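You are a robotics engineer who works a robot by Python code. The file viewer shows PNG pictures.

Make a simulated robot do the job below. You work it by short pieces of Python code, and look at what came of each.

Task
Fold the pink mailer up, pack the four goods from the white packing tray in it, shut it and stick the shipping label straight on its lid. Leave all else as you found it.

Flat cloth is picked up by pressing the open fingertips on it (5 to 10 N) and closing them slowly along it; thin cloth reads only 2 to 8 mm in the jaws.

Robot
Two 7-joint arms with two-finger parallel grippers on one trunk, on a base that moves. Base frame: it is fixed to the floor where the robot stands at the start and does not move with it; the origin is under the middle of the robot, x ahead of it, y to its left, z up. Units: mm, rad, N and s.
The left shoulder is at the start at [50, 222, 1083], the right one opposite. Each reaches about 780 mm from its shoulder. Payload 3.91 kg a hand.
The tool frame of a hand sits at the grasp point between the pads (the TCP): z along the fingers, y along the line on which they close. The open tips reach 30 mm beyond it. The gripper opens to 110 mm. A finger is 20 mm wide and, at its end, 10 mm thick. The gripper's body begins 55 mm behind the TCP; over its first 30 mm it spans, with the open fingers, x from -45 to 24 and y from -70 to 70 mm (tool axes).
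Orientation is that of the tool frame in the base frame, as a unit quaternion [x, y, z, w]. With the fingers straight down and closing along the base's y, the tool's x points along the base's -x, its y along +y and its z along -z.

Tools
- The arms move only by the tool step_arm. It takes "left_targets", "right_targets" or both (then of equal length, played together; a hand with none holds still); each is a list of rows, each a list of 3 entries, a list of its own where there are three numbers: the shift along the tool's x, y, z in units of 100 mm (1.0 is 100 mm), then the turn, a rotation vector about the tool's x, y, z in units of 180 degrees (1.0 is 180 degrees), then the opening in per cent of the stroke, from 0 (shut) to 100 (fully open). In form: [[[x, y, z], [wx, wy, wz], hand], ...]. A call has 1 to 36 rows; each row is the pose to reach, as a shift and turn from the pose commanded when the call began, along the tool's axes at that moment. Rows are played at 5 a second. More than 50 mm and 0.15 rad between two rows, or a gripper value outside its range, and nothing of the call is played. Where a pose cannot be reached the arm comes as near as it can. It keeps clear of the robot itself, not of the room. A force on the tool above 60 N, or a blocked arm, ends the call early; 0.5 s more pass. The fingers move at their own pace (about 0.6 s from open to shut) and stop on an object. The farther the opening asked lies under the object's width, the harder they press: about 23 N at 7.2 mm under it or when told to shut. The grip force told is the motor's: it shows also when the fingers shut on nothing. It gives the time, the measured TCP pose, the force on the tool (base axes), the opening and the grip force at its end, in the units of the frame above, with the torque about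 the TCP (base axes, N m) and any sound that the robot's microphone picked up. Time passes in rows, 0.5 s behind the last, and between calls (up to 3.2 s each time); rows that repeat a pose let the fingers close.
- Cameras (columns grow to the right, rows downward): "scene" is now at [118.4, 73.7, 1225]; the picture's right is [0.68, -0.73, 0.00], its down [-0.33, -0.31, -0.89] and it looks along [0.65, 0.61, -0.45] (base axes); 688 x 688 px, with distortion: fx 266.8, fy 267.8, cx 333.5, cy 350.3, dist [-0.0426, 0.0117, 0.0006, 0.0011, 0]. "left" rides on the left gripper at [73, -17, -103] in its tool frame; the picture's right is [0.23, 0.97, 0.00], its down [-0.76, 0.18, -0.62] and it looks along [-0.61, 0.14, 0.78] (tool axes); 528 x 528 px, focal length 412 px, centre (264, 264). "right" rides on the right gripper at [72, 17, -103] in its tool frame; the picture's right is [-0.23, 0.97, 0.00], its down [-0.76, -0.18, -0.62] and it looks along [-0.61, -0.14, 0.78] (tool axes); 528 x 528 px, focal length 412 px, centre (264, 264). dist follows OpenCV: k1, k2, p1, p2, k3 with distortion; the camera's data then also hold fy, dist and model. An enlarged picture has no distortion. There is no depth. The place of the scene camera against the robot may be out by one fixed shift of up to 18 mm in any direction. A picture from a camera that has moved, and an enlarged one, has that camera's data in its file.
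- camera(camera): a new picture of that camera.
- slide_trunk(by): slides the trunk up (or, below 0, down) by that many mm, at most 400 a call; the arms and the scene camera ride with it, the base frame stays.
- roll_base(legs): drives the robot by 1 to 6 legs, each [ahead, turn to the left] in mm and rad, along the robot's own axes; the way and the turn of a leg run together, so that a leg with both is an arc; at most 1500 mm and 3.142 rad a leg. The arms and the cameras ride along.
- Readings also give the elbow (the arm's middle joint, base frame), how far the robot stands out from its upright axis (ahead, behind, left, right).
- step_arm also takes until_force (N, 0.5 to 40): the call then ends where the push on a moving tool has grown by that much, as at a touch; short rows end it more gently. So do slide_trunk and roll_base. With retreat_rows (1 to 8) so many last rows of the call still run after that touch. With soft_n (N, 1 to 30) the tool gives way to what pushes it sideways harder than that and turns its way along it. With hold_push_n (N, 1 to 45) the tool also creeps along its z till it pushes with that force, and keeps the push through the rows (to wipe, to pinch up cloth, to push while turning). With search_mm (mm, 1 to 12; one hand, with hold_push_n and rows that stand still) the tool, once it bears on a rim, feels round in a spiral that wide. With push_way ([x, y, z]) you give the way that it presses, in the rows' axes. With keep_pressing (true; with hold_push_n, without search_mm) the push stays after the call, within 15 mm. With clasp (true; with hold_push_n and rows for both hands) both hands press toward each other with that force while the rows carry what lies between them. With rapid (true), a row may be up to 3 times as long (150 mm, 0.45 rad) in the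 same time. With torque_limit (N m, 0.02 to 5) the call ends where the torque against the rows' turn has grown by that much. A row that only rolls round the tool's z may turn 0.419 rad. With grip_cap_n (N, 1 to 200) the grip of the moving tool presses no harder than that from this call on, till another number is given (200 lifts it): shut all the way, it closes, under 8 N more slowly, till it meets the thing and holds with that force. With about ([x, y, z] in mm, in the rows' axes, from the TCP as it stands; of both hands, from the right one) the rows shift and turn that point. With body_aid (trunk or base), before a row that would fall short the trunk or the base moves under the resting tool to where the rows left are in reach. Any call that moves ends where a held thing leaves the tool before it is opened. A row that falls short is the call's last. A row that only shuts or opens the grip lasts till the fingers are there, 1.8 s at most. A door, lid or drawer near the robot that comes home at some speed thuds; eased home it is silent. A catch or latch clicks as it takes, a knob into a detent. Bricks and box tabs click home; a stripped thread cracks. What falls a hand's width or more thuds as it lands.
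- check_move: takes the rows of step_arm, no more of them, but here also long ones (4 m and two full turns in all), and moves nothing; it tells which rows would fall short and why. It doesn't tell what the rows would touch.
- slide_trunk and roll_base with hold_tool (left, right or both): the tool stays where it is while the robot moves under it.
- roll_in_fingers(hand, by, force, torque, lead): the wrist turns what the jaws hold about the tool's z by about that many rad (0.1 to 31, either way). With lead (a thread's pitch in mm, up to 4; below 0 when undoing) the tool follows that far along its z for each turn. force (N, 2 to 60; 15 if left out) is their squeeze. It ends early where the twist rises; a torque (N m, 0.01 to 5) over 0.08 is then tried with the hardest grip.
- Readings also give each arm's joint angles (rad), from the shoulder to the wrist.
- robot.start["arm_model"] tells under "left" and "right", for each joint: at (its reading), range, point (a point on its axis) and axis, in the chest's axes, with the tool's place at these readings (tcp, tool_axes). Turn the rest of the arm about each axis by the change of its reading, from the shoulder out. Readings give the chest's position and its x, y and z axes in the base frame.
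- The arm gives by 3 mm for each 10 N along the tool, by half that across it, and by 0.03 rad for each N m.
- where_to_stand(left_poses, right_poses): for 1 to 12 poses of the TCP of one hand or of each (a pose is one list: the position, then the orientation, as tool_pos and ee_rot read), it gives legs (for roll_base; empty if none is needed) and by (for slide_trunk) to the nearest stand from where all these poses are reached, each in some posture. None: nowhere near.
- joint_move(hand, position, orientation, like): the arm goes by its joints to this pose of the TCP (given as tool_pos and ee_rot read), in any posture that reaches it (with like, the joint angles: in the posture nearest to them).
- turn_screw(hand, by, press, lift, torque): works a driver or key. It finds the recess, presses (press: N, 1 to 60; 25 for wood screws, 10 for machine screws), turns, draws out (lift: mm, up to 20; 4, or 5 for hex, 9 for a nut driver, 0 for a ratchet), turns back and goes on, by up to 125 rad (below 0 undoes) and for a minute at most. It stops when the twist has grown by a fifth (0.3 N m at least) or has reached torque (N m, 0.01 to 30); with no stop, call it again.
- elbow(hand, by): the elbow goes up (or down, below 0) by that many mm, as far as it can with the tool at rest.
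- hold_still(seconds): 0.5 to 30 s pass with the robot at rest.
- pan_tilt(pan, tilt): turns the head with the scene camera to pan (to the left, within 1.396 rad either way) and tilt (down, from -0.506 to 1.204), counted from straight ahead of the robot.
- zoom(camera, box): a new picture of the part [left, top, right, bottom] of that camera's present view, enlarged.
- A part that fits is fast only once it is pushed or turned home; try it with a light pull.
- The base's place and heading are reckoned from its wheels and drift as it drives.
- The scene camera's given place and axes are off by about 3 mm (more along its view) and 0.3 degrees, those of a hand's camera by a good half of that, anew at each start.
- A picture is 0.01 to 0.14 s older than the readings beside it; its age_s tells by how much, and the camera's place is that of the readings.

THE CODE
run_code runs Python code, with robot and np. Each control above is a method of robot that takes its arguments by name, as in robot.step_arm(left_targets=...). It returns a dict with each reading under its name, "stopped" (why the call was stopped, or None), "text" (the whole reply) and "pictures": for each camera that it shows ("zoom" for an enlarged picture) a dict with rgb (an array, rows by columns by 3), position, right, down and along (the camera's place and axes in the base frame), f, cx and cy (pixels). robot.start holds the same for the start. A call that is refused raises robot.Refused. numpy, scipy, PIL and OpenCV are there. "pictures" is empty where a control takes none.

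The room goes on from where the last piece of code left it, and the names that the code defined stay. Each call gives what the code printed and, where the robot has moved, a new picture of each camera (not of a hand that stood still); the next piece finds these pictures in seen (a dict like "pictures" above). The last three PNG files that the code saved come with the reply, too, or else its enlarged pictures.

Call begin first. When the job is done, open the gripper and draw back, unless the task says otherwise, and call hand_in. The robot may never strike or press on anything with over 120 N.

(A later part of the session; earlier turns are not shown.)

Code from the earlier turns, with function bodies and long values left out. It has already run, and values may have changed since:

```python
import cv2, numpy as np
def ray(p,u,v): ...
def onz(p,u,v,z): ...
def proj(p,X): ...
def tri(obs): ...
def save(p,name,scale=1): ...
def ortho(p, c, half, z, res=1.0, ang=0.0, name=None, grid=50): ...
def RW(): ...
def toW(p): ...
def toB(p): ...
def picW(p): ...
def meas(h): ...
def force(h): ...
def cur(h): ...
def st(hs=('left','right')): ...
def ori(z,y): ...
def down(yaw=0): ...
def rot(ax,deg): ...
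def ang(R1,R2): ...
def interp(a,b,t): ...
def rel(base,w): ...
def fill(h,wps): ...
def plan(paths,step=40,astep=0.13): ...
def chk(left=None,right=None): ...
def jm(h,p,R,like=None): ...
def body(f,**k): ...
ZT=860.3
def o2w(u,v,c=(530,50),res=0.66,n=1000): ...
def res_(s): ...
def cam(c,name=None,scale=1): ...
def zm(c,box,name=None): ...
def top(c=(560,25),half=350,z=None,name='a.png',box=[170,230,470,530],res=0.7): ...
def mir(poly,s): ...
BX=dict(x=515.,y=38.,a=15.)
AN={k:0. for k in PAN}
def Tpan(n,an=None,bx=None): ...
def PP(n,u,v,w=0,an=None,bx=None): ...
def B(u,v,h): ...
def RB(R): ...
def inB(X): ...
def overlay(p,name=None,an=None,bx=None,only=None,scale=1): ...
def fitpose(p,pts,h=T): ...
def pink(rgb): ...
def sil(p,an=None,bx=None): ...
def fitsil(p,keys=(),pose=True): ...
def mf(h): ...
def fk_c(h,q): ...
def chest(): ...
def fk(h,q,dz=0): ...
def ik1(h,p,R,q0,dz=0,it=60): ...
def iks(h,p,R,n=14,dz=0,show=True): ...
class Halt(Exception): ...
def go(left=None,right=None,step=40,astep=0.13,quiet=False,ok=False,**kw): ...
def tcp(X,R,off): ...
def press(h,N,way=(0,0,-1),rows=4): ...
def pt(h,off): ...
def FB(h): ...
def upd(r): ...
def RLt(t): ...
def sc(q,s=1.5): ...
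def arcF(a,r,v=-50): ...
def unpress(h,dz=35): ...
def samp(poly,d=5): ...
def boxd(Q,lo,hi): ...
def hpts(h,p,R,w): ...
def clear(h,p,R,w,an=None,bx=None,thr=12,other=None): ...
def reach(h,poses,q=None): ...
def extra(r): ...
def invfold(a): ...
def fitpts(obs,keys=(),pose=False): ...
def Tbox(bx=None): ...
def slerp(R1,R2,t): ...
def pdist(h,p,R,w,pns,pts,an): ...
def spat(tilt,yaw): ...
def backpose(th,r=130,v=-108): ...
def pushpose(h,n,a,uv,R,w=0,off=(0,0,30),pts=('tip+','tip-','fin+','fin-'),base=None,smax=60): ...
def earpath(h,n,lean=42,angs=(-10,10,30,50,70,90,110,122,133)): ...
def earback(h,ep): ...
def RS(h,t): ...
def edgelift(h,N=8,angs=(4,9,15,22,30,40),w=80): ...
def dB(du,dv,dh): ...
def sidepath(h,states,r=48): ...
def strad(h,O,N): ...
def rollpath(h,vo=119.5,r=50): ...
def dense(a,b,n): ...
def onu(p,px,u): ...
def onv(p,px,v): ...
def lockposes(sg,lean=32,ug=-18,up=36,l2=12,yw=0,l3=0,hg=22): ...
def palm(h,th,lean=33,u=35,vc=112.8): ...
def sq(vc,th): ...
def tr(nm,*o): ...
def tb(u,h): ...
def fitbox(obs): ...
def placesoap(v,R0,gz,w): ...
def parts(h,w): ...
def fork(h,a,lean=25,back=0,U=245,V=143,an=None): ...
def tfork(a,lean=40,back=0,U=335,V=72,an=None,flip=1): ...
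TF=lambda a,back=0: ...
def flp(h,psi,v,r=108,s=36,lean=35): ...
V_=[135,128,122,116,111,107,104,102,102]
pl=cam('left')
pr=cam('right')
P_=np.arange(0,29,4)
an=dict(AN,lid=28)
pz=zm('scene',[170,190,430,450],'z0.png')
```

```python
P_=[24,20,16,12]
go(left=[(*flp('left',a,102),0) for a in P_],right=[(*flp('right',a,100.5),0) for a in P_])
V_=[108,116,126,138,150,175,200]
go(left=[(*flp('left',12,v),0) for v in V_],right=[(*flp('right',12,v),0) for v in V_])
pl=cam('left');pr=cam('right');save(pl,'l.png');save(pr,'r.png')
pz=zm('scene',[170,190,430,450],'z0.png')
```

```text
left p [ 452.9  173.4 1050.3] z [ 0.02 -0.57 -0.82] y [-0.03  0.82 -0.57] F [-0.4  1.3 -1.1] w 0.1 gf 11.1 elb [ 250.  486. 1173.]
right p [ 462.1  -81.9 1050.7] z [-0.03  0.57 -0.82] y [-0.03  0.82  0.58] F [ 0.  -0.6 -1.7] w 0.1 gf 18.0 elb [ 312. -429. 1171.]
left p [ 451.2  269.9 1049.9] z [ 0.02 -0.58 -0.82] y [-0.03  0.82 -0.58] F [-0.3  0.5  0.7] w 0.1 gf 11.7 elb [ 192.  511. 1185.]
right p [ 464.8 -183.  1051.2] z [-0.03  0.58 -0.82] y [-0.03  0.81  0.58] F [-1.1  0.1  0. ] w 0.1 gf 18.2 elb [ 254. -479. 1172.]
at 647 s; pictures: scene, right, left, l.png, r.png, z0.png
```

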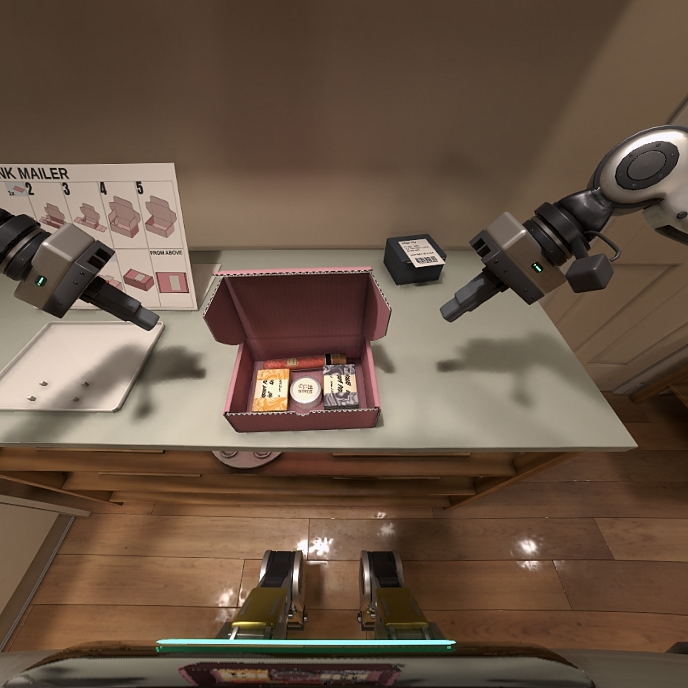

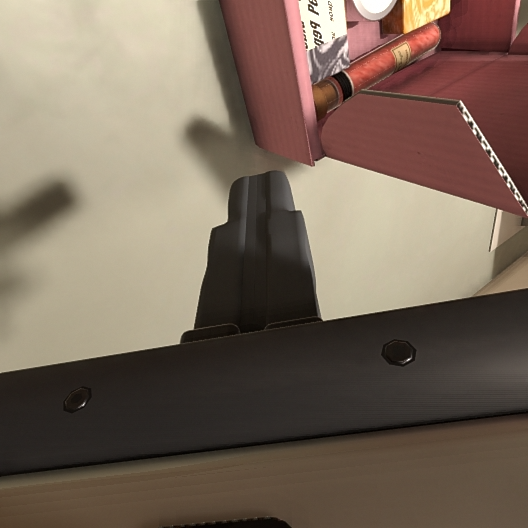

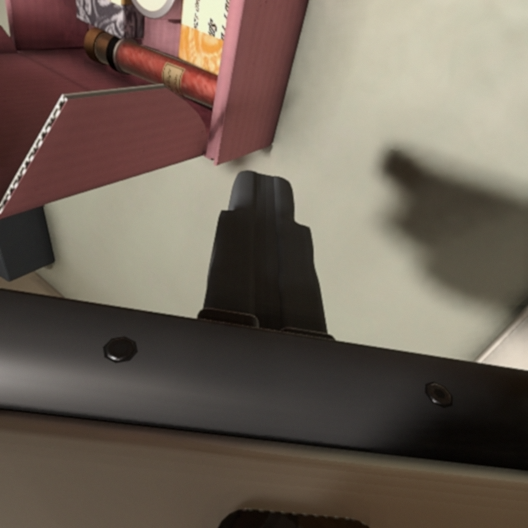

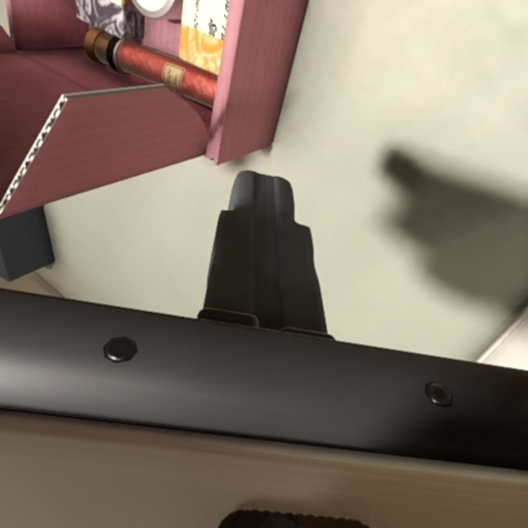

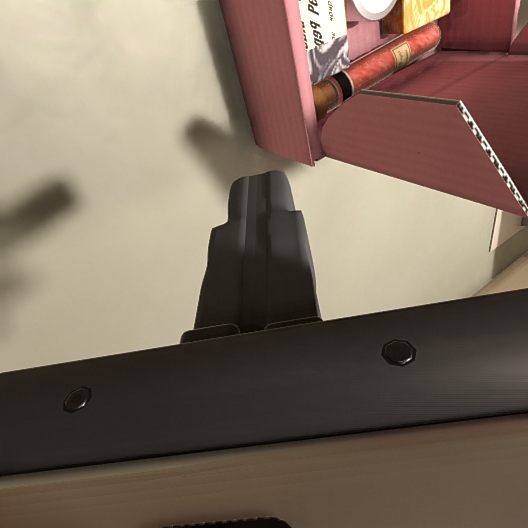

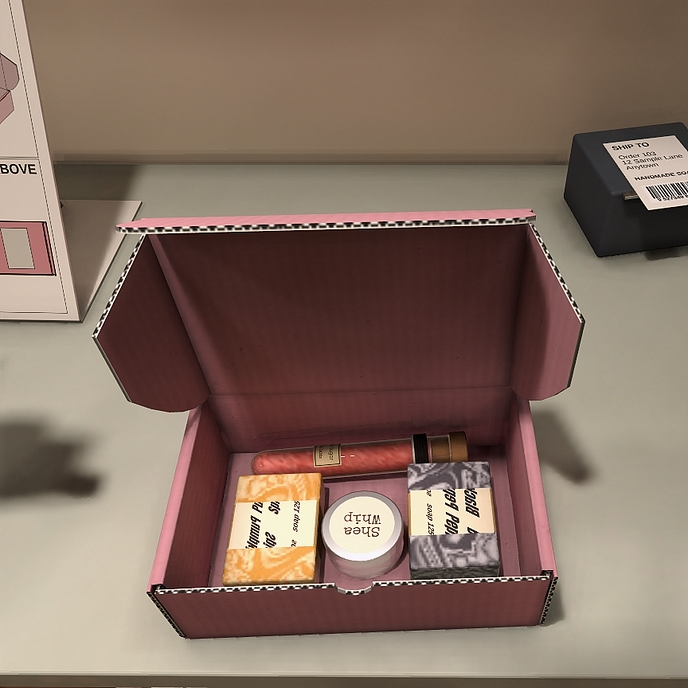

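```python
AN.update(dL=68,dR=68,lid=8)
fitpts([(pz,'dL',(260,165.5,-1.5),(95,339)),(pz,'dR',(260,-165.5,-1.5),(583,322)),(pz,'dL',(207,165.5,-1.5),(130,401)),(pz,'dR',(207,-165.5,-1.5),(568,386)),
(pl,'dL',(260,165.5,-1.5),(64,96)),(pl,'dL',(207,165.5,-1.5),(163,86)),(pr,'dR',(260,-165.5,-1.5),(460,103)),(pr,'dR',(207,-165.5,-1.5),(358,92)),
(pl,'base',(75,118,73),(216,164)),(pl,'base',(75,118,-3),(273,145)),(pr,'base',(75,-118,73),(313,165)),(pr,'base',(75,-118,-3),(255,145)),
(pz,'base',(73.5,108),(231,453)),(pz,'base',(73.5,-108),(503,445)),(pz,'F',(-144,0,0),(354,585)),(pz,'base',(-75,118,-3),(186,638)),(pz,'base',(-75,-118,-3),(543,625))],keys=('lid','dL','dR'),pose=True)
WS=46
def RC(h,lean=20,yaw=25):
    sg=1 if h=='left' else -1
    return RB(rot('x',-sg*lean)@down(-sg*(90+yaw)))
def strad(h,psi,v,r=108,gap=0):
    # rear finger's corner on the lid's outer face, front finger's corner at lateral v
    sg=1 if h=='left' else -1;R=RC(h);Rb=rot('z',-BX['a'])@R;a=np.radians(psi)
    oB=np.array([-10,sg*WS/2,30]);oA=np.array([-10,-sg*WS/2,30]);
    XB=np.array([76-r*np.sin(a)+(3+gap)*np.cos(a),0,73.5+r*np.cos(a)+(3+gap)*np.sin(a)])
    XB[1]=sg*v-(Rb@(oA-oB))[1]
    return tcp(B(*XB),R,oB),R
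for h in ('left','right'):
    print(rot('z',-BX['a'])@RC(h)@np.array([0,WS,0]))
    for psi,v,a in ((6,150,68),(6,101,96),(25,101,96),(56,102,96)):
        an=dict(AN,lid=psi+2,dL=a,dR=a);o='right' if h=='left' else 'left'
        print(h,psi,v,clear(h,*strad(h,psi,v),WS,an,thr=12,other=(*strad(o,psi,v),WS)))
    reach(h,[strad(h,6,170),strad(h,6,102),strad(h,56,102)])
```

```text
{'x': 437.4, 'y': 44.3, 'a': 2.0} {'lid': 4.4, 'dL': 71.5, 'dR': 69.5} res mm [ 0.5 -1.   0.1  1.   1.5 -0.1 -0.4  1.2  0.5 -0.5  1.5  0.9 -0.4  0.3  1.2  1.6 -1.3  1.2  1.9 -1.1  1.2  2.6 -0.8  1.4 -0.9 -0.1  2.9 -0.2 -0.2 -0.1 -3.4
  2.4  1.1  2.5]
[ 41.69  -18.268   6.649]
left 6 150 []
left 6 101 [(0.7, 'tip-', 'dL'), (2.5, 'tip+', 'lid'), (4.1, 'fin+', 'lid'), (5.2, 'fin+', 'tuck'), (8.2, 'fin-', 'dL'), (8.5, 'fin+', 'dL'), (9.0, 'tip+', 'dL')]
left 25 101 [(1.0, 'tip-', 'dL'), (2.7, 'tip+', 'lid'), (7.8, 'tip+', 'dL'), (11.4, 'fin+', 'lid')]
left 56 102 [(1.5, 'tip+', 'lid'), (3.1, 'tip+', 'dL'), (7.2, 'tip-', 'dL'), (8.2, 'tip-', 'tuck'), (10.0, 'fin-', 'tuck'), (10.7, 'fin-', 'lid'), (10.7, 'tip-', 'lid')]
    left [ 482.  226. 1063.] err 0.0 mg 0.51 [ 1.45  1.07 -1.29  1.87  1.8  -1.5  -1.17] [ 267.  478. 1189.]
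    left [ 485.  158. 1063.] err 0.0 mg 0.58 [ 1.53  0.91 -1.38  1.89  1.78 -1.43 -0.99] [ 307.  448. 1197.]
    left [ 405.  155. 1018.] err 0.0 mg 0.29 [ 1.4   1.06 -1.39  2.23  1.65 -1.32 -0.82] [ 270.  475. 1177.]
[-41.69  -18.268  -6.649]
right 6 150 []
right 6 101 [(1.5, 'tip+', 'dR'), (2.0, 'tip-', 'lid'), (4.3, 'fin-', 'lid'), (5.2, 'fin-', 'tuck'), (8.2, 'fin+', 'dR'), (8.5, 'fin-', 'dR'), (9.0, 'tip-', 'dR')]
right 25 101 [(0.7, 'tip+', 'dR'), (2.4, 'tip-', 'lid'), (7.8, 'tip-', 'dR'), (11.5, 'fin-', 'lid')]
right 56 102 [(1.6, 'tip-', 'lid'), (3.1, 'tip-', 'dR'), (7.2, 'tip+', 'dR'), (8.2, 'tip+', 'tuck'), (10.0, 'fin+', 'tuck'), (10.7, 'fin+', 'lid'), (10.7, 'tip+', 'lid')]
    right [ 495. -133. 1063.] err 0.0 mg 0.55 [ 1.51  0.82 -1.36  1.82  1.77 -1.46 -1.05] [ 324. -424. 1193.]
    right [ 492.  -66. 1063.] err 0.0 mg 0.61 [ 1.56  0.64 -1.42  1.78  1.75 -1.4  -0.9 ] [ 358. -382. 1202.]
    right [ 413.  -68. 1018.] err 0.0 mg 0.38 [ 1.46  0.76 -1.46  2.13  1.6  -1.3  -0.69] [ 336. -410. 1178.]
at 647 s; pictures: none, as the robot has not moved
```

```python
rB=lambda psi:np.interp(psi,[4,56],[98,72])
for h in ('left','right'):
    for psi,v,a in ((2,125,72),(2,101,96),(25,101,96),(40,101.5,96),(56,102,96)):
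        an=dict(AN,lid=psi+2,dL=a,dR=a);o='right' if h=='left' else 'left'
        print(h,psi,v,clear(h,*strad(h,psi,v,rB(psi)),WS,an,thr=10,other=(*strad(o,psi,v,rB(psi)),WS)))
S=lambda h,psi,v,gap=0:(*strad(h,psi,v,rB(psi),gap),WS)
go(left=[(S('left',2,215,4)[0]+[0,0,20],RC('left'),WS),S('left',2,150,4)],right=[(S('right',2,215,4)[0]+[0,0,20],RC('right'),WS),S('right',2,150,4)],step=20,astep=0.12)
pl=cam('left');pr=cam('right');overlay(pl,'l.png');overlay(pr,'r.png')
```

```text
left 2 125 [(2.9, 'tip+', 'dL'), (2.9, 'tip+', 'lid'), (6.8, 'tip-', 'dL'), (9.7, 'fin+', 'dL'), (9.7, 'fin+', 'lid')]
left 2 101 [(0.2, 'tip-', 'dL'), (2.1, 'tip+', 'lid'), (2.3, 'fin+', 'lid'), (3.0, 'fin+', 'tuck'), (5.4, 'fin+', 'dL'), (7.8, 'fin-', 'dL'), (7.8, 'tip+', 'dL'), (8.1, 'blk', 'tuck')]
left 25 101 [(1.1, 'tip-', 'dL'), (2.7, 'tip+', 'lid'), (6.9, 'fin-', 'dL'), (7.8, 'tip+', 'dL'), (8.7, 'blk', 'lid')]
left 40 101.5 [(0.6, 'tip-', 'dL'), (2.3, 'tip+', 'lid'), (5.4, 'tip+', 'dL'), (6.5, 'fin-', 'dL')]
left 56 102 [(-0.4, 'tip-', 'dL'), (1.5, 'tip+', 'lid'), (3.1, 'tip+', 'dL'), (5.2, 'fin-', 'dL'), (6.5, 'fin-', 'lid'), (7.8, 'tip-', 'lid')]
right 2 125 [(2.9, 'tip-', 'dR'), (2.9, 'tip-', 'lid'), (6.9, 'tip+', 'dR'), (9.7, 'fin-', 'dR'), (9.7, 'fin-', 'lid')]
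right 2 101 [(0.9, 'tip+', 'dR'), (1.9, 'tip-', 'lid'), (2.5, 'fin-', 'lid'), (3.0, 'fin-', 'tuck'), (5.4, 'fin-', 'dR'), (7.6, 'fin+', 'dR'), (7.8, 'tip-', 'dR'), (8.1, 'blk', 'tuck')]
right 25 101 [(0.6, 'tip+', 'dR'), (2.6, 'tip-', 'lid'), (6.6, 'fin+', 'dR'), (7.8, 'tip-', 'dR'), (8.7, 'blk', 'lid')]
right 40 101.5 [(0.3, 'tip+', 'dR'), (1.8, 'tip-', 'lid'), (5.4, 'tip-', 'dR'), (6.2, 'fin+', 'dR')]
right 56 102 [(-0.3, 'tip+', 'dR'), (1.6, 'tip-', 'lid'), (3.1, 'tip-', 'dR'), (5.3, 'fin+', 'dR'), (6.5, 'fin+', 'lid'), (7.8, 'tip+', 'lid')]
left p [ 494.9  204.9 1052.2] z [ 0.01 -0.34 -0.94] y [ 0.92 -0.37  0.15] F [0.4 0.1 0.2] w 46.1 gf 0.1 elb [ 286.  462. 1167.]
right p [ 502.2 -112.6 1053.5] z [-0.01  0.34 -0.94] y [-0.89 -0.43 -0.14] F [-0.2 -0.4  0.5] w 46.1 gf 0.0 elb [ 337. -403. 1163.]
at 652 s; pictures: scene, right, left, l.png, r.png
```

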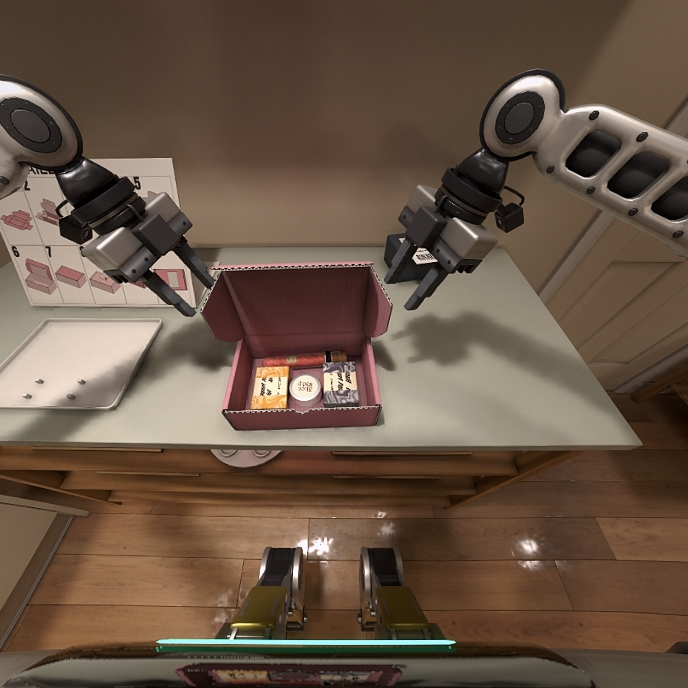

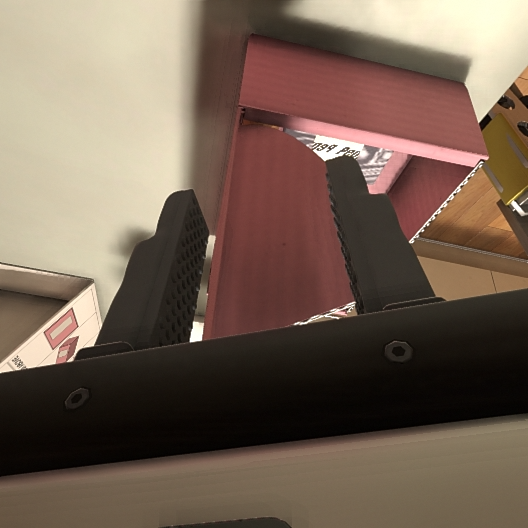

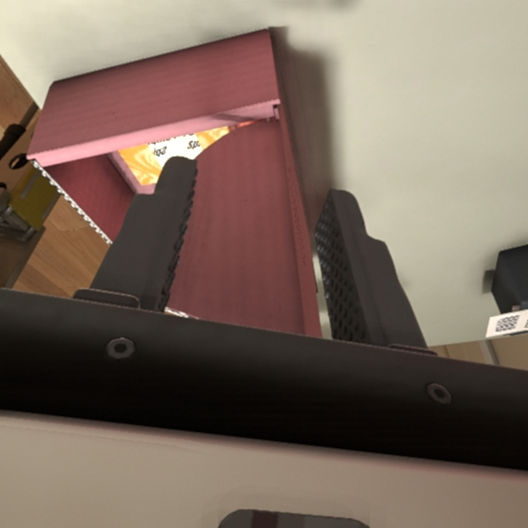

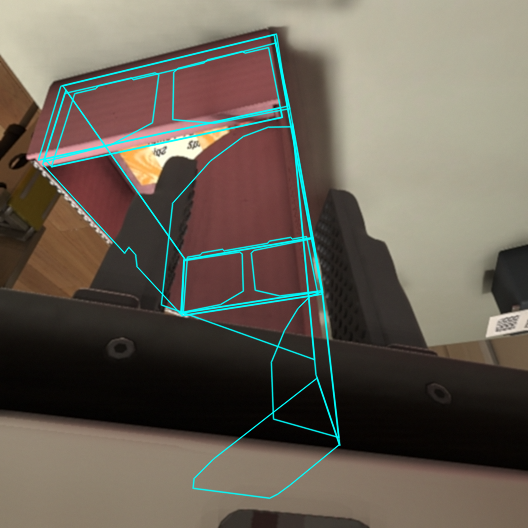

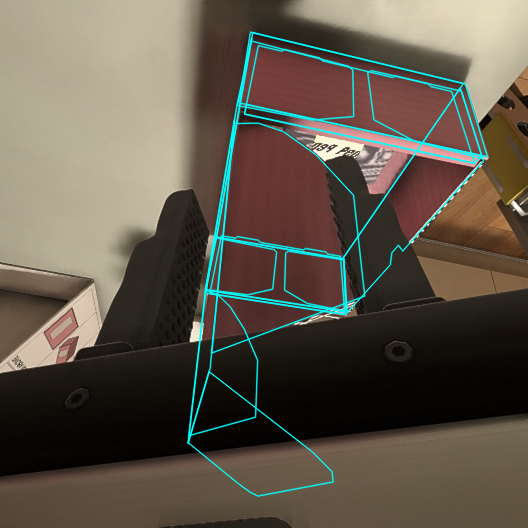

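```python
V_=[140,132,125,119,113,108,104,101,101]
go(left=[S('left',2,v,3) for v in V_],right=[S('right',2,v-0.5,3) for v in V_])
P_=[4,7,10,13,16,19,22]
go(left=[S('left',a,101) for a in P_],right=[S('right',a,100.5) for a in P_])
pz=zm('scene',[170,190,430,450],'z0.png');overlay(pz,'z.png',an=dict(AN,lid=24,dL=95,dR=95))
```

```text
left p [ 496.6  157.2 1052.8] z [ 0.01 -0.34 -0.94] y [ 0.92 -0.37  0.15] F [-0.1  3.  -0.4] w 46.5 gf 0.8 elb [ 316.  437. 1166.]
right p [ 502.5  -66.7 1053.3] z [-0.02  0.34 -0.94] y [-0.89 -0.43 -0.14] F [-0.2 -2.3 -0.3] w 46.1 gf 0.2 elb [ 359. -373. 1162.]
left p [ 462.8  155.7 1039.5] z [ 0.01 -0.35 -0.94] y [ 0.92 -0.37  0.15] F [-0.1  1.3  1. ] w 46.5 gf 0.6 elb [ 296.  452. 1158.]
right p [ 468.   -66.9 1041.5] z [-0.01  0.34 -0.94] y [-0.89 -0.43 -0.15] F [ 1.7 -0.7  1.1] w 46.8 gf 1.2 elb [ 349. -385. 1155.]
at 656 s; pictures: scene, right, left, z0.png, z.png
```

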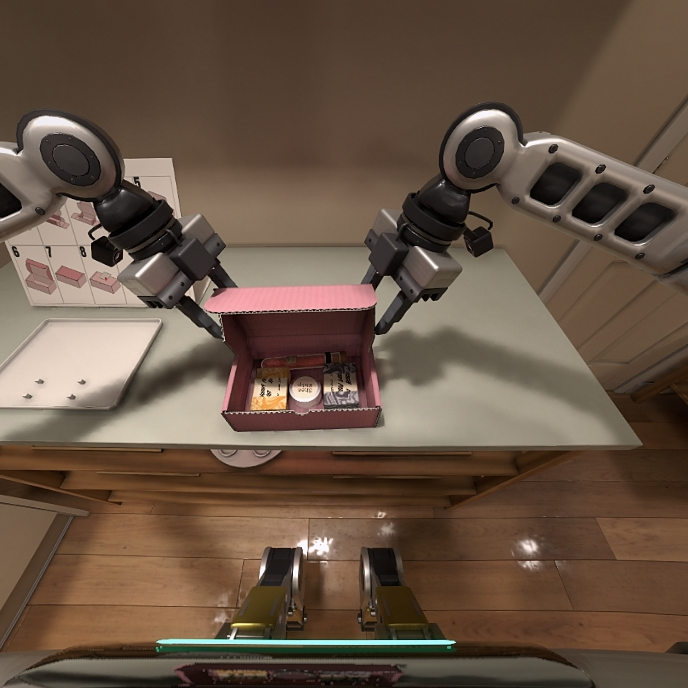

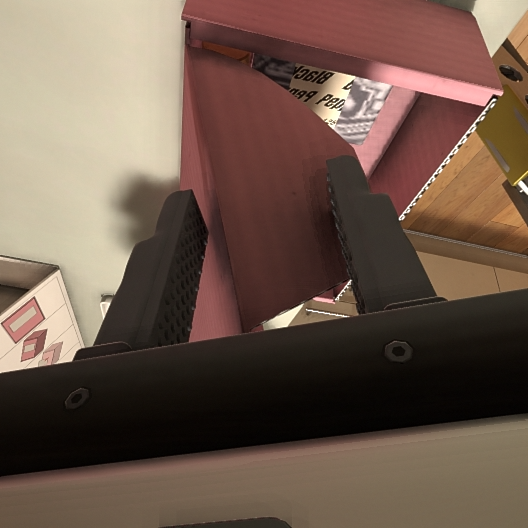

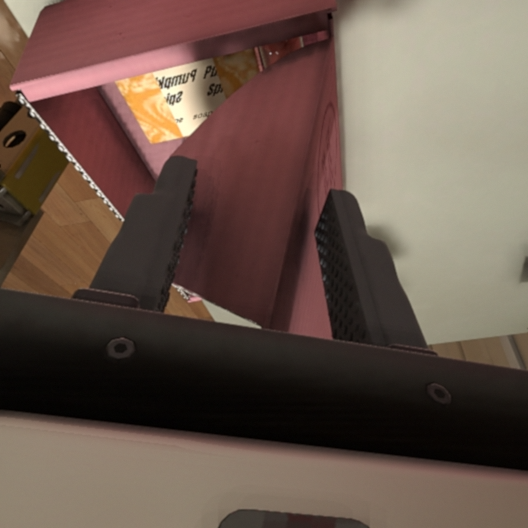

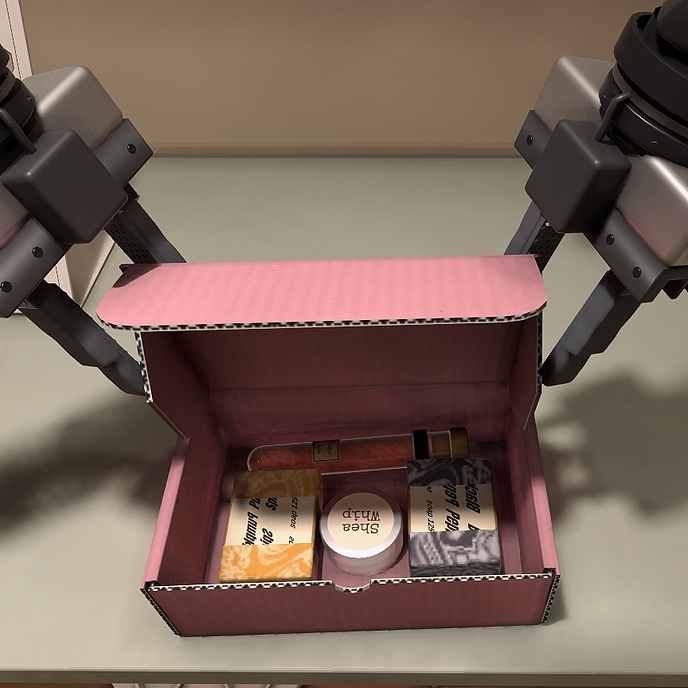

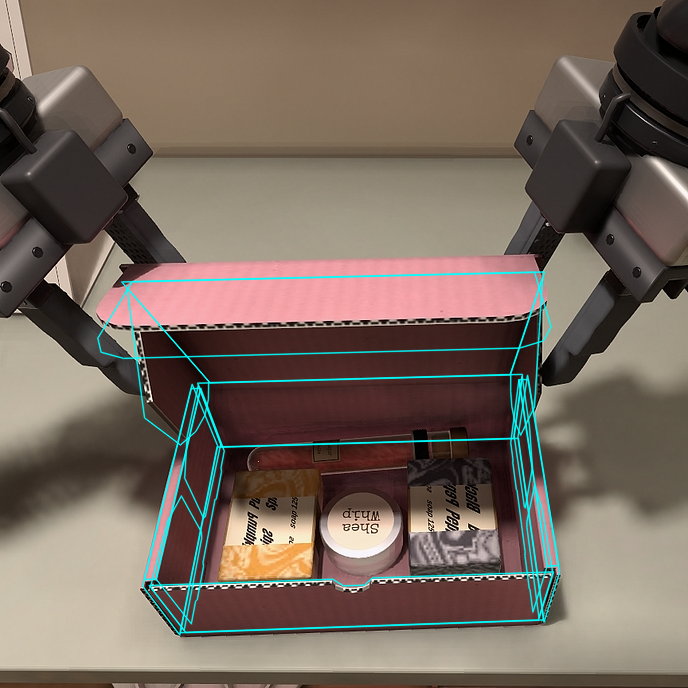

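```python
P_=[25,28,31,34,37,40,43]
go(left=[S('left',a,100.7) for a in P_],right=[S('right',a,100.2) for a in P_])
pz=zm('scene',[170,230,430,490],'z0.png')
```

```text
left p [ 442.4  154.4 1013.6] z [ 0.01 -0.35 -0.94] y [ 0.92 -0.37  0.15] F [-0.1  1.4 -0.2] w 46.4 gf 1.3 elb [ 284.  459. 1149.]
right p [ 447.6  -68.6 1016.1] z [-0.01  0.34 -0.94] y [-0.89 -0.43 -0.15] F [ 0.9 -1.6  2.5] w 46.6 gf 1.8 elb [ 342. -397. 1141.]
at 658 s; pictures: scene, right, left, z0.png
```

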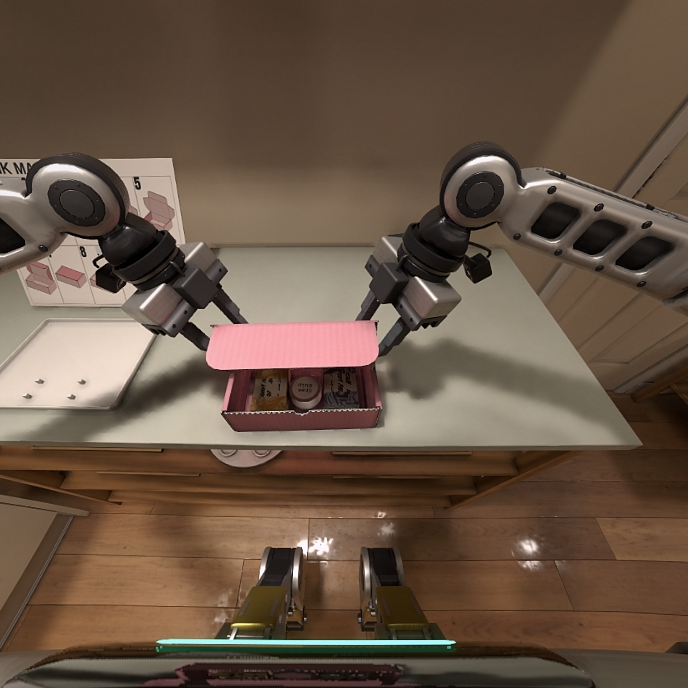

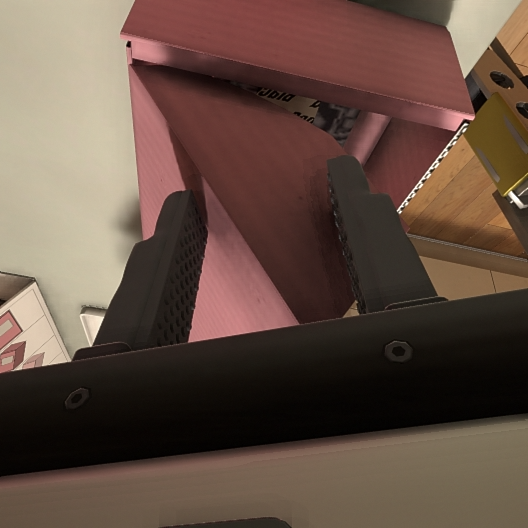

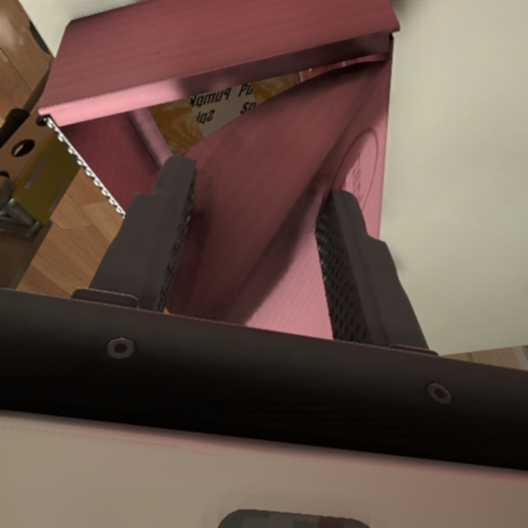

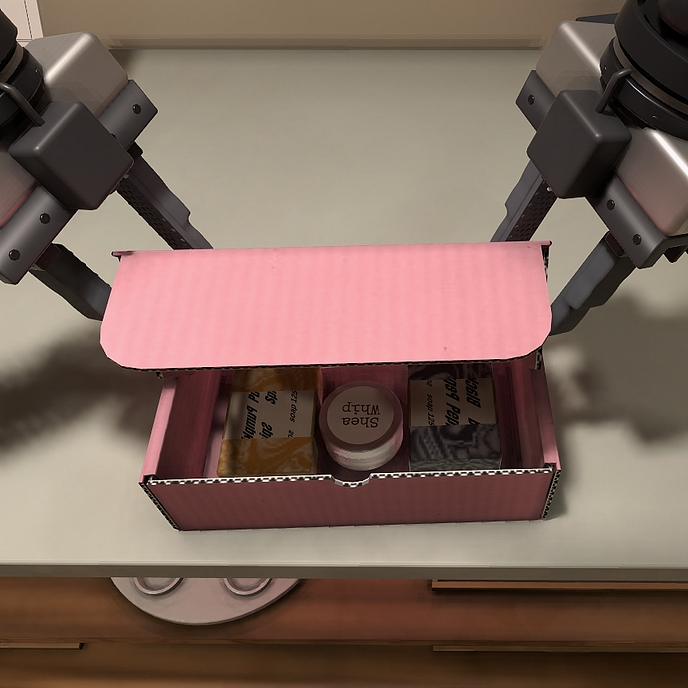

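```python
P_=[46,49,52,55,58,61]
go(left=[S('left',a,101.5) for a in P_],right=[S('right',a,101) for a in P_])
pl=cam('left','l.png');pr=cam('right','r.png')
pz=zm('scene',[170,230,430,490],'z0.png')
```

```text
left p [433.3 156.4 992.4] z [ 0.01 -0.35 -0.94] y [ 0.92 -0.37  0.15] F [0.9 0.9 0.6] w 46.7 gf 1.9 elb [ 277.  464. 1144.]
right p [436.6 -68.8 993.6] z [-0.01  0.34 -0.94] y [-0.89 -0.43 -0.15] F [ 1.5 -1.   3.3] w 46.5 gf 1.1 elb [ 335. -402. 1133.]
at 660 s; pictures: scene, right, left, l.png, r.png, z0.png
```

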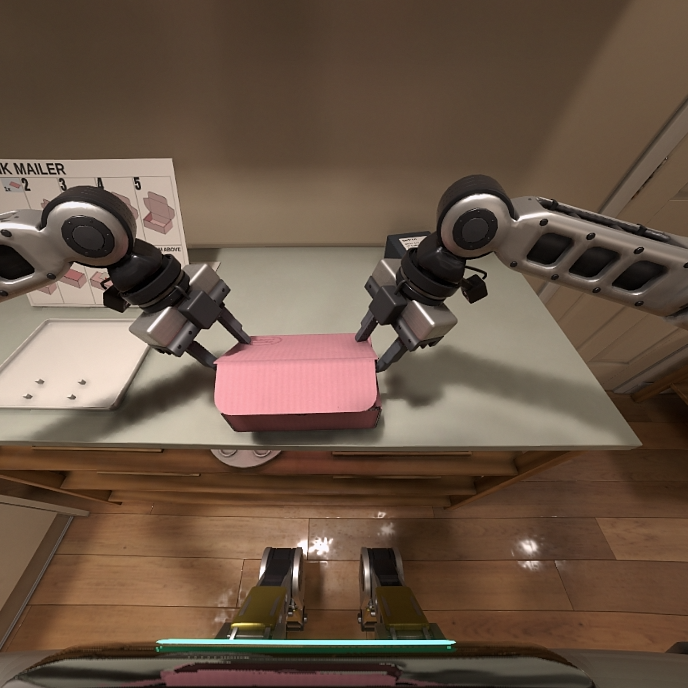

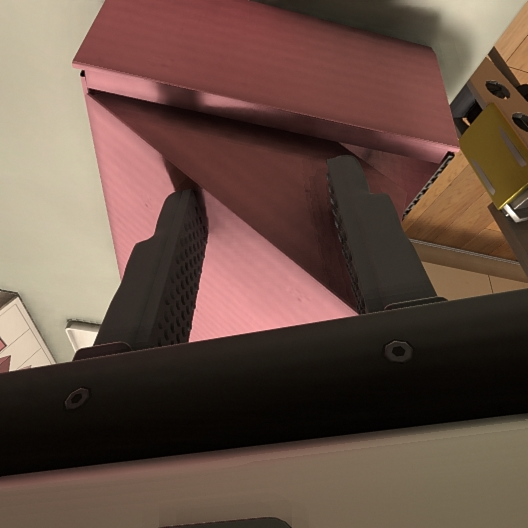

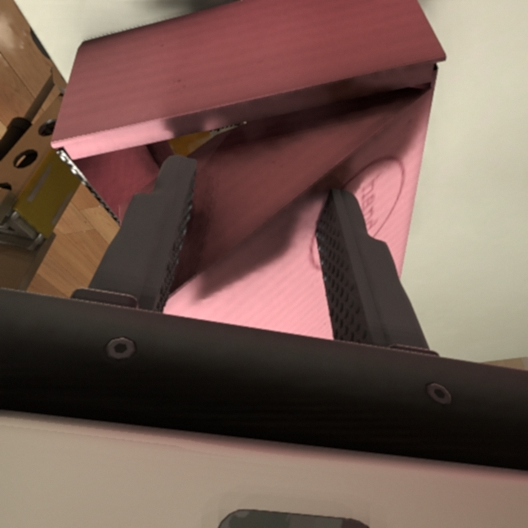

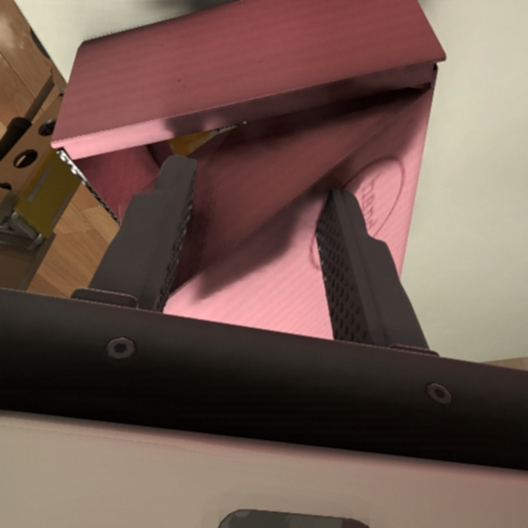

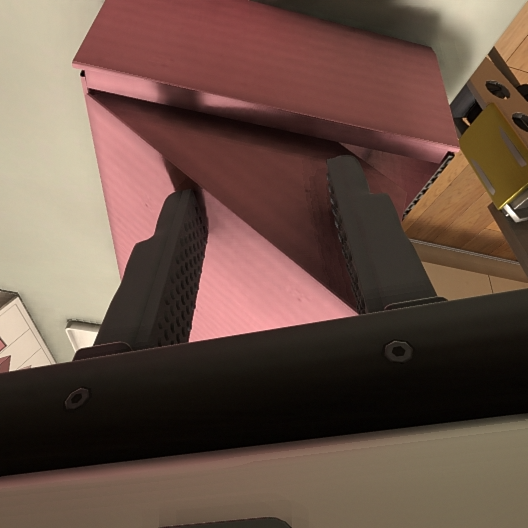

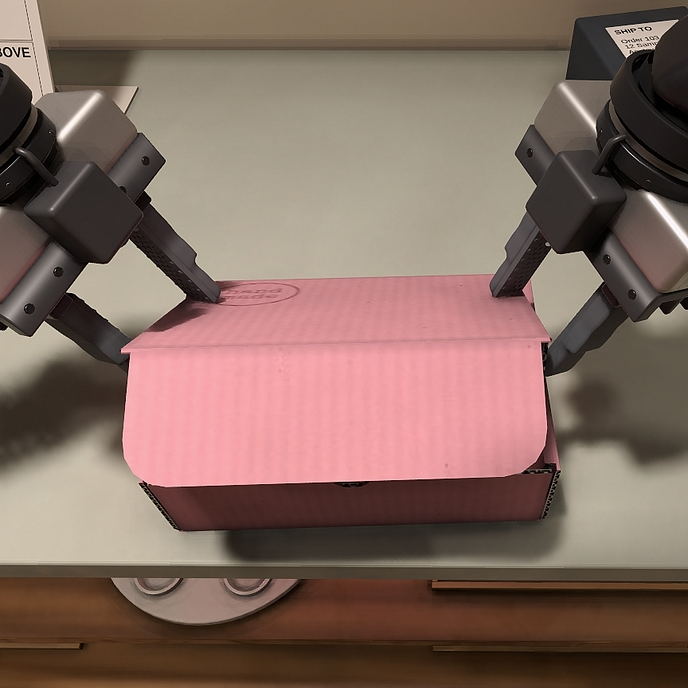

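```python
pL,RL=cur('left');pR,RR=cur('right')
go(left=[(pL+[0,8,0],RL,WS),(pL+[10,14,15],RL,WS),(pL+[25,30,40],RL,WS),(pL+[25,110,80],RL,WS)],right=[(pR+[0,-8,0],RR,WS),(pR+[10,-14,15],RR,WS),(pR+[25,-30,40],RR,WS),(pR+[25,-110,80],RR,WS)],step=10)
pl=cam('left','l.png');pr=cam('right','r.png')
pz=zm('scene',[170,230,430,490],'z0.png')
```

```text
left p [ 457.7  265.8 1072.3] z [ 0.01 -0.35 -0.94] y [ 0.92 -0.37  0.15] F [ 0.8  0.1 -1.3] w 46.2 gf 0.0 elb [ 230.  497. 1176.]
right p [ 462.7 -178.8 1073.6] z [-0.01  0.34 -0.94] y [-0.89 -0.43 -0.14] F [0.7 0.5 1.7] w 46.1 gf 0.1 elb [ 289. -455. 1170.]
at 664 s; pictures: scene, right, left, l.png, r.png, z0.png
```

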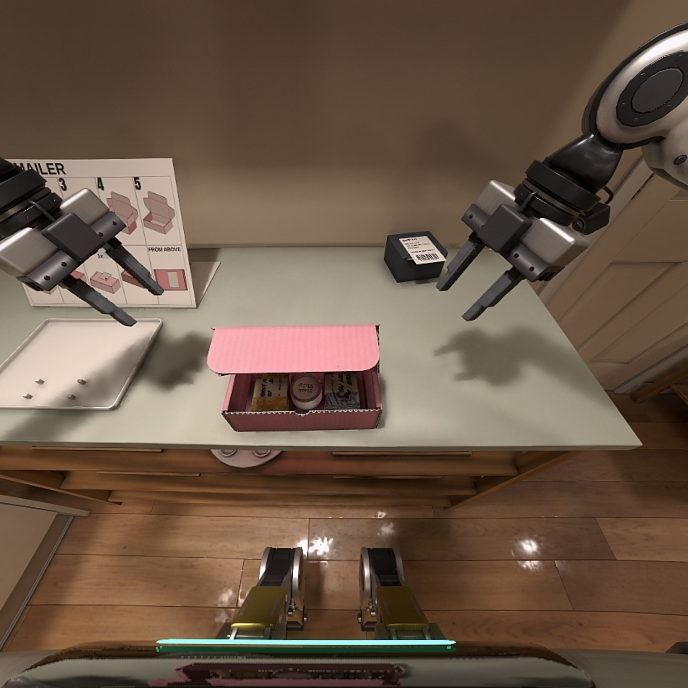

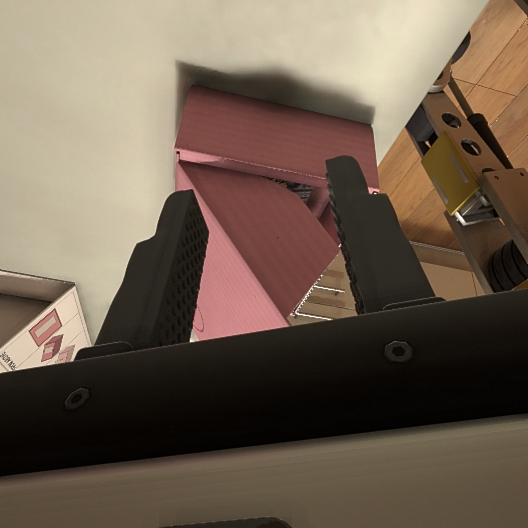

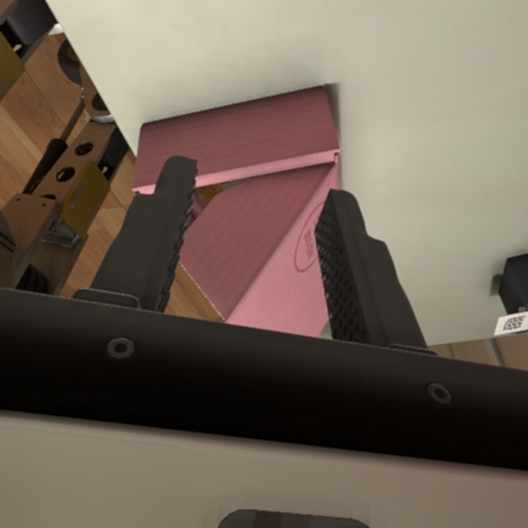

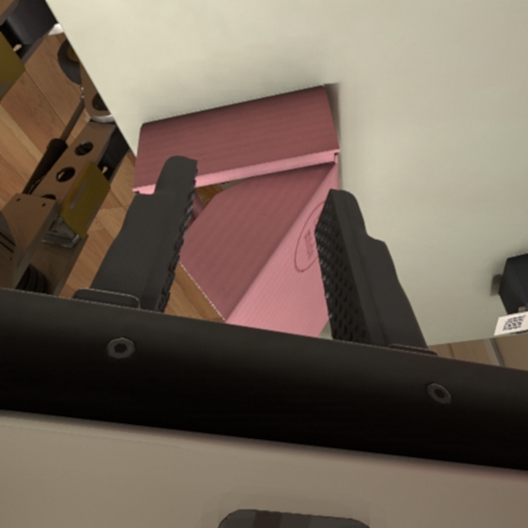

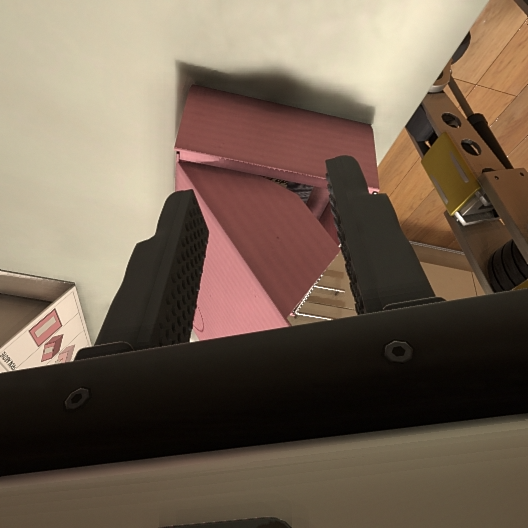

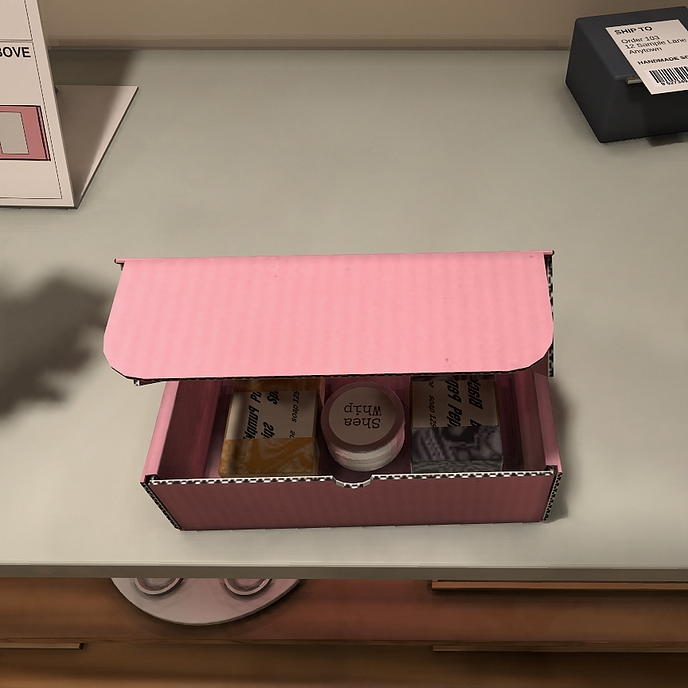

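```python
AN.update(dL=87,dR=87,lid=39,B=90)
fitpts([(pz,'lid',(288,103,-2),(116,260)),(pz,'lid',(288,-103,-2),(552,252)),(pz,'tuck',(354,0,-3),(338,374)),(pz,'dL',(260,165.5,-1.5),(137,384)),(pz,'dR',(260,-165.5,-1.5),(551,375)),
(pz,'F',(-144,0,0),(352,476)),(pz,'base',(-75,118,-3),(181,530)),(pz,'base',(-75,-118,-3),(544,520)),(pz,'base',(-75,118,72),(142,481)),(pz,'base',(-75,-118,72),(560,471)),
(pr,'base',(75,-118,73),(176,149)),(pr,'base',(75,-118,-3),(191,85)),(pr,'base',(-75,-118,-3),(373,124)),(pr,'dR',(282,-104,-1.5),(292,315)),(pr,'dR',(260,-165.5,-1.5),(339,247)),
(pl,'base',(75,118,73),(339,148)),(pl,'base',(75,118,-3),(325,85)),(pl,'base',(-75,118,-3),(142,123))],keys=('lid','dL','dR','tuck'),pose=True)
overlay(pz,'z.png');overlay(pr,'r.png');overlay(pl,'l.png')
```

```text
{'x': 433.7, 'y': 43.0, 'a': 1.8} {'lid': 38.4, 'dL': 88.1, 'dR': 88.3, 'tuck': 54.6} res mm [ 1.5  0.6 -0.5 -0.6 -4.4  0.9 -0.1  2.8  0.7  1.4  0.7  1.3 -2.8  3.9  3.2  2.5 -3.1  1.9  3.6  0.1 -2.3  0.2  0.  -3.5 -0.4 -2.4 -3.7  1.5  0.3  1.4  3.8
  1.9  1.9 -3.1  3.1 -1.2]
at 664 s; pictures: z.png, r.png, l.png
```

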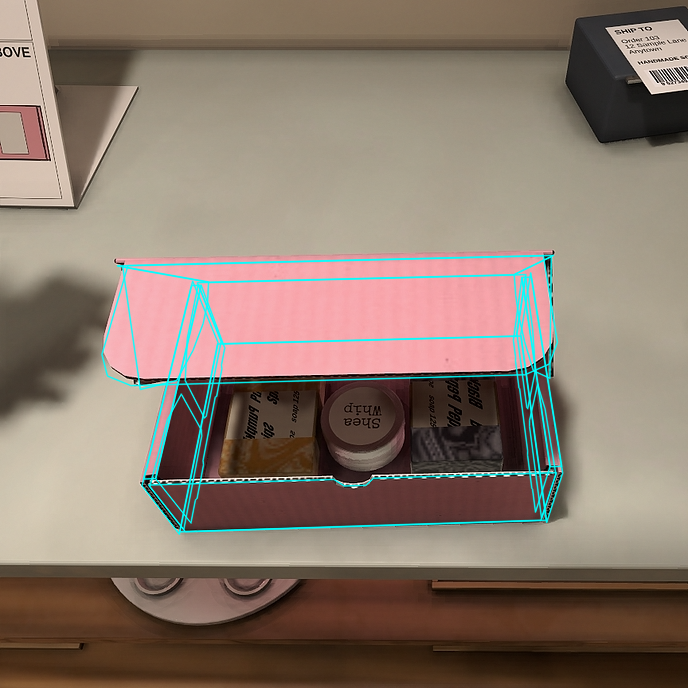

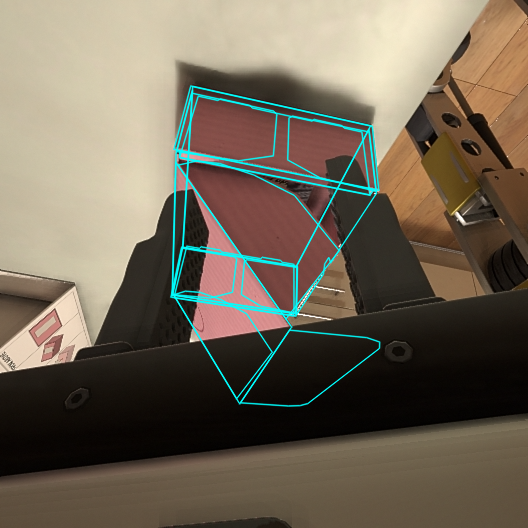

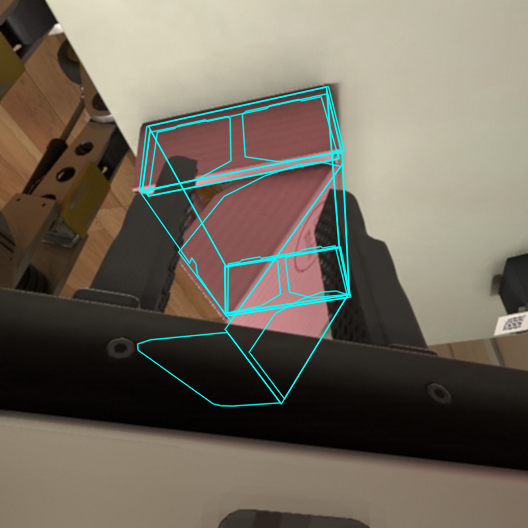

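```python
RBr=RB(rot('x',30)@down(90))
print(RBr.round(2))
# front finger is +y side for yaw 90
pB=lambda gap:tcp(B(76.5+gap,-12,38),RBr,(0,50+15,30))
WV=55
def vb(psi,a,d=38,p=None,v=0,gap=0):
    p=max(psi-43,5) if p is None else p
    s=np.radians(psi);t=np.radians(psi+a)
    C=np.array([73.5-144*np.sin(s),73.5+144*np.cos(s)])
    F=C+d*np.array([-np.sin(t),np.cos(t)])+(3+gap)*np.array([np.cos(t),np.sin(t)])
    R=RB(rot('y',-p)@down(-90))
    return tcp(B(F[0],v,F[1]),R,(0,-WV/2,30)),R,WV
print(vb(60,100)[1].round(2))
TR_=[(38,55),(42,70),(46,85),(50,98),(53,106),(58,108),(63,108),(70,106)]
print(clear('right',pB(0),RBr,100))
for psi,a in TR_:
    an=dict(AN,lid=psi,tuck=a);print(psi,a,clear('left',*vb(psi,a),an,thr=12,other=(pB(0),RBr,100)))
reach('right',[(pB(20)+[0,0,120],RBr),(pB(0),RBr)]);reach('left',[vb(38,55,gap=50)[:2]]+[vb(*t)[:2] for t in TR_[::2]+TR_[-1:]])
```

```text
[[ 0.03 -1.   -0.02]
 [-0.87 -0.03  0.5 ]
 [-0.5   0.   -0.87]]
[[-0.03  0.96  0.29]
 [ 1.    0.03  0.01]
 [-0.    0.29 -0.96]]
[(1.7, 'fin+', 'B'), (1.7, 'fin+', 'lid'), (3.7, 'blk', 'lid'), (6.7, 'tip+', 'B'), (10.7, 'tip+', 'lid'), (10.8, 'blk', 'B')]
38 55 [(1.5, 'tip-', 'tuck')]
42 70 [(2.2, 'tip-', 'tuck'), (8.1, 'tip+', 'lid')]
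46 85 [(2.3, 'tip-', 'tuck'), (2.7, 'tip+', 'lid')]
50 98 [(1.0, 'tip+', 'lid'), (2.3, 'tip-', 'tuck')]
53 106 [(1.8, 'tip+', 'lid'), (2.3, 'tip-', 'tuck')]
58 108 [(2.3, 'tip-', 'tuck'), (2.7, 'tip+', 'lid')]
63 108 [(2.3, 'tip-', 'tuck'), (2.7, 'tip+', 'lid')]
70 106 [(1.8, 'tip+', 'lid'), (2.3, 'tip-', 'tuck'), (6.0, 'tip-', 'F')]
    right [ 596.   21. 1044.] err 0.0 mg 0.63 [ 1.43  0.25 -1.27  1.15  1.69 -1.37 -0.75] [ 398. -275. 1159.]
    right [576.  21. 924.] err 0.0 mg 0.68 [ 1.19  0.28 -1.28  1.21  1.53 -1.21 -0.8 ] [ 379. -283. 1089.]
    left [ 403.   42. 1130.] err 0.0 mg 0.45 [ 2.02  0.42 -1.6   1.97  1.92 -1.56  0.  ] [ 359.  329. 1315.]
    left [ 405.   42. 1081.] err 0.0 mg 0.49 [ 1.93  0.42 -1.66  2.02  1.8  -1.48  0.04] [ 370.  329. 1289.]
    left [ 398.   42. 1043.] err 0.0 mg 0.44 [ 1.84  0.42 -1.7   2.07  1.7  -1.45  0.1 ] [ 378.  328. 1266.]
    left [ 398.   42. 1020.] err 0.0 mg 0.38 [ 1.81  0.41 -1.74  2.14  1.54 -1.43  0.19] [ 382.  325. 1255.]
    left [ 386.   42. 1000.] err 0.0 mg 0.24 [ 1.8   0.35 -1.82  2.27  1.3  -1.43  0.41] [ 387.  310. 1253.]
    left [377.  41. 985.] err 0.0 mg 0.17 [ 1.79  0.28 -1.9   2.34  1.12 -1.47  0.58] [ 393.  291. 1250.]
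at 664 s; pictures: none, as the robot has not moved
```

```python
go(right=[([600,-150,ZT+230],RBr,100),(pB(22)+[0,-30,150],RBr,100),(pB(14),RBr,100)],left=[([420,250,ZT+300],down(-95),WV),([400,120,ZT+300],vb(38,55)[1],WV),vb(38,55,gap=30)],step=25,astep=0.1)
go(right=[(pB(-3),RBr,100)],step=1.5,until_force=1.5);print(inB(pt('right',(0,65,30))))
pl=cam('left');pr=cam('right');overlay(pl,'l.png');overlay(pr,'r.png')
```

```text
left p [ 404.6   43.1 1111.8] z [ 0.09 -0.   -1.  ] y [1.   0.03 0.09] F [ 0.1 -0.7  0.2] w 55.0 gf 0.0 elb [ 374.  331. 1272.]
right p [586.   19.7 924.8] z [-0.02  0.5  -0.86] y [-1.   -0.04  0.  ] F [ 0.3  0.9 -0.2] w 100.5 gf 0.0 elb [ 385. -278. 1106.]
  >> stopped in row 12 (right hand): the force on the tool changed by as much as was asked; the commanded pose now lies on the row's line, as far along as the tool got
right p [573.1  18.7 924.4] z [-0.02  0.5  -0.86] y [-1.   -0.04  0.  ] F [-0.6 -0.1 -1. ] w 100.5 gf 0.0 elb [ 384. -289. 1102.]
[ 73.463 -13.91   38.419]
at 671 s; pictures: scene, right, left, l.png, r.png
```

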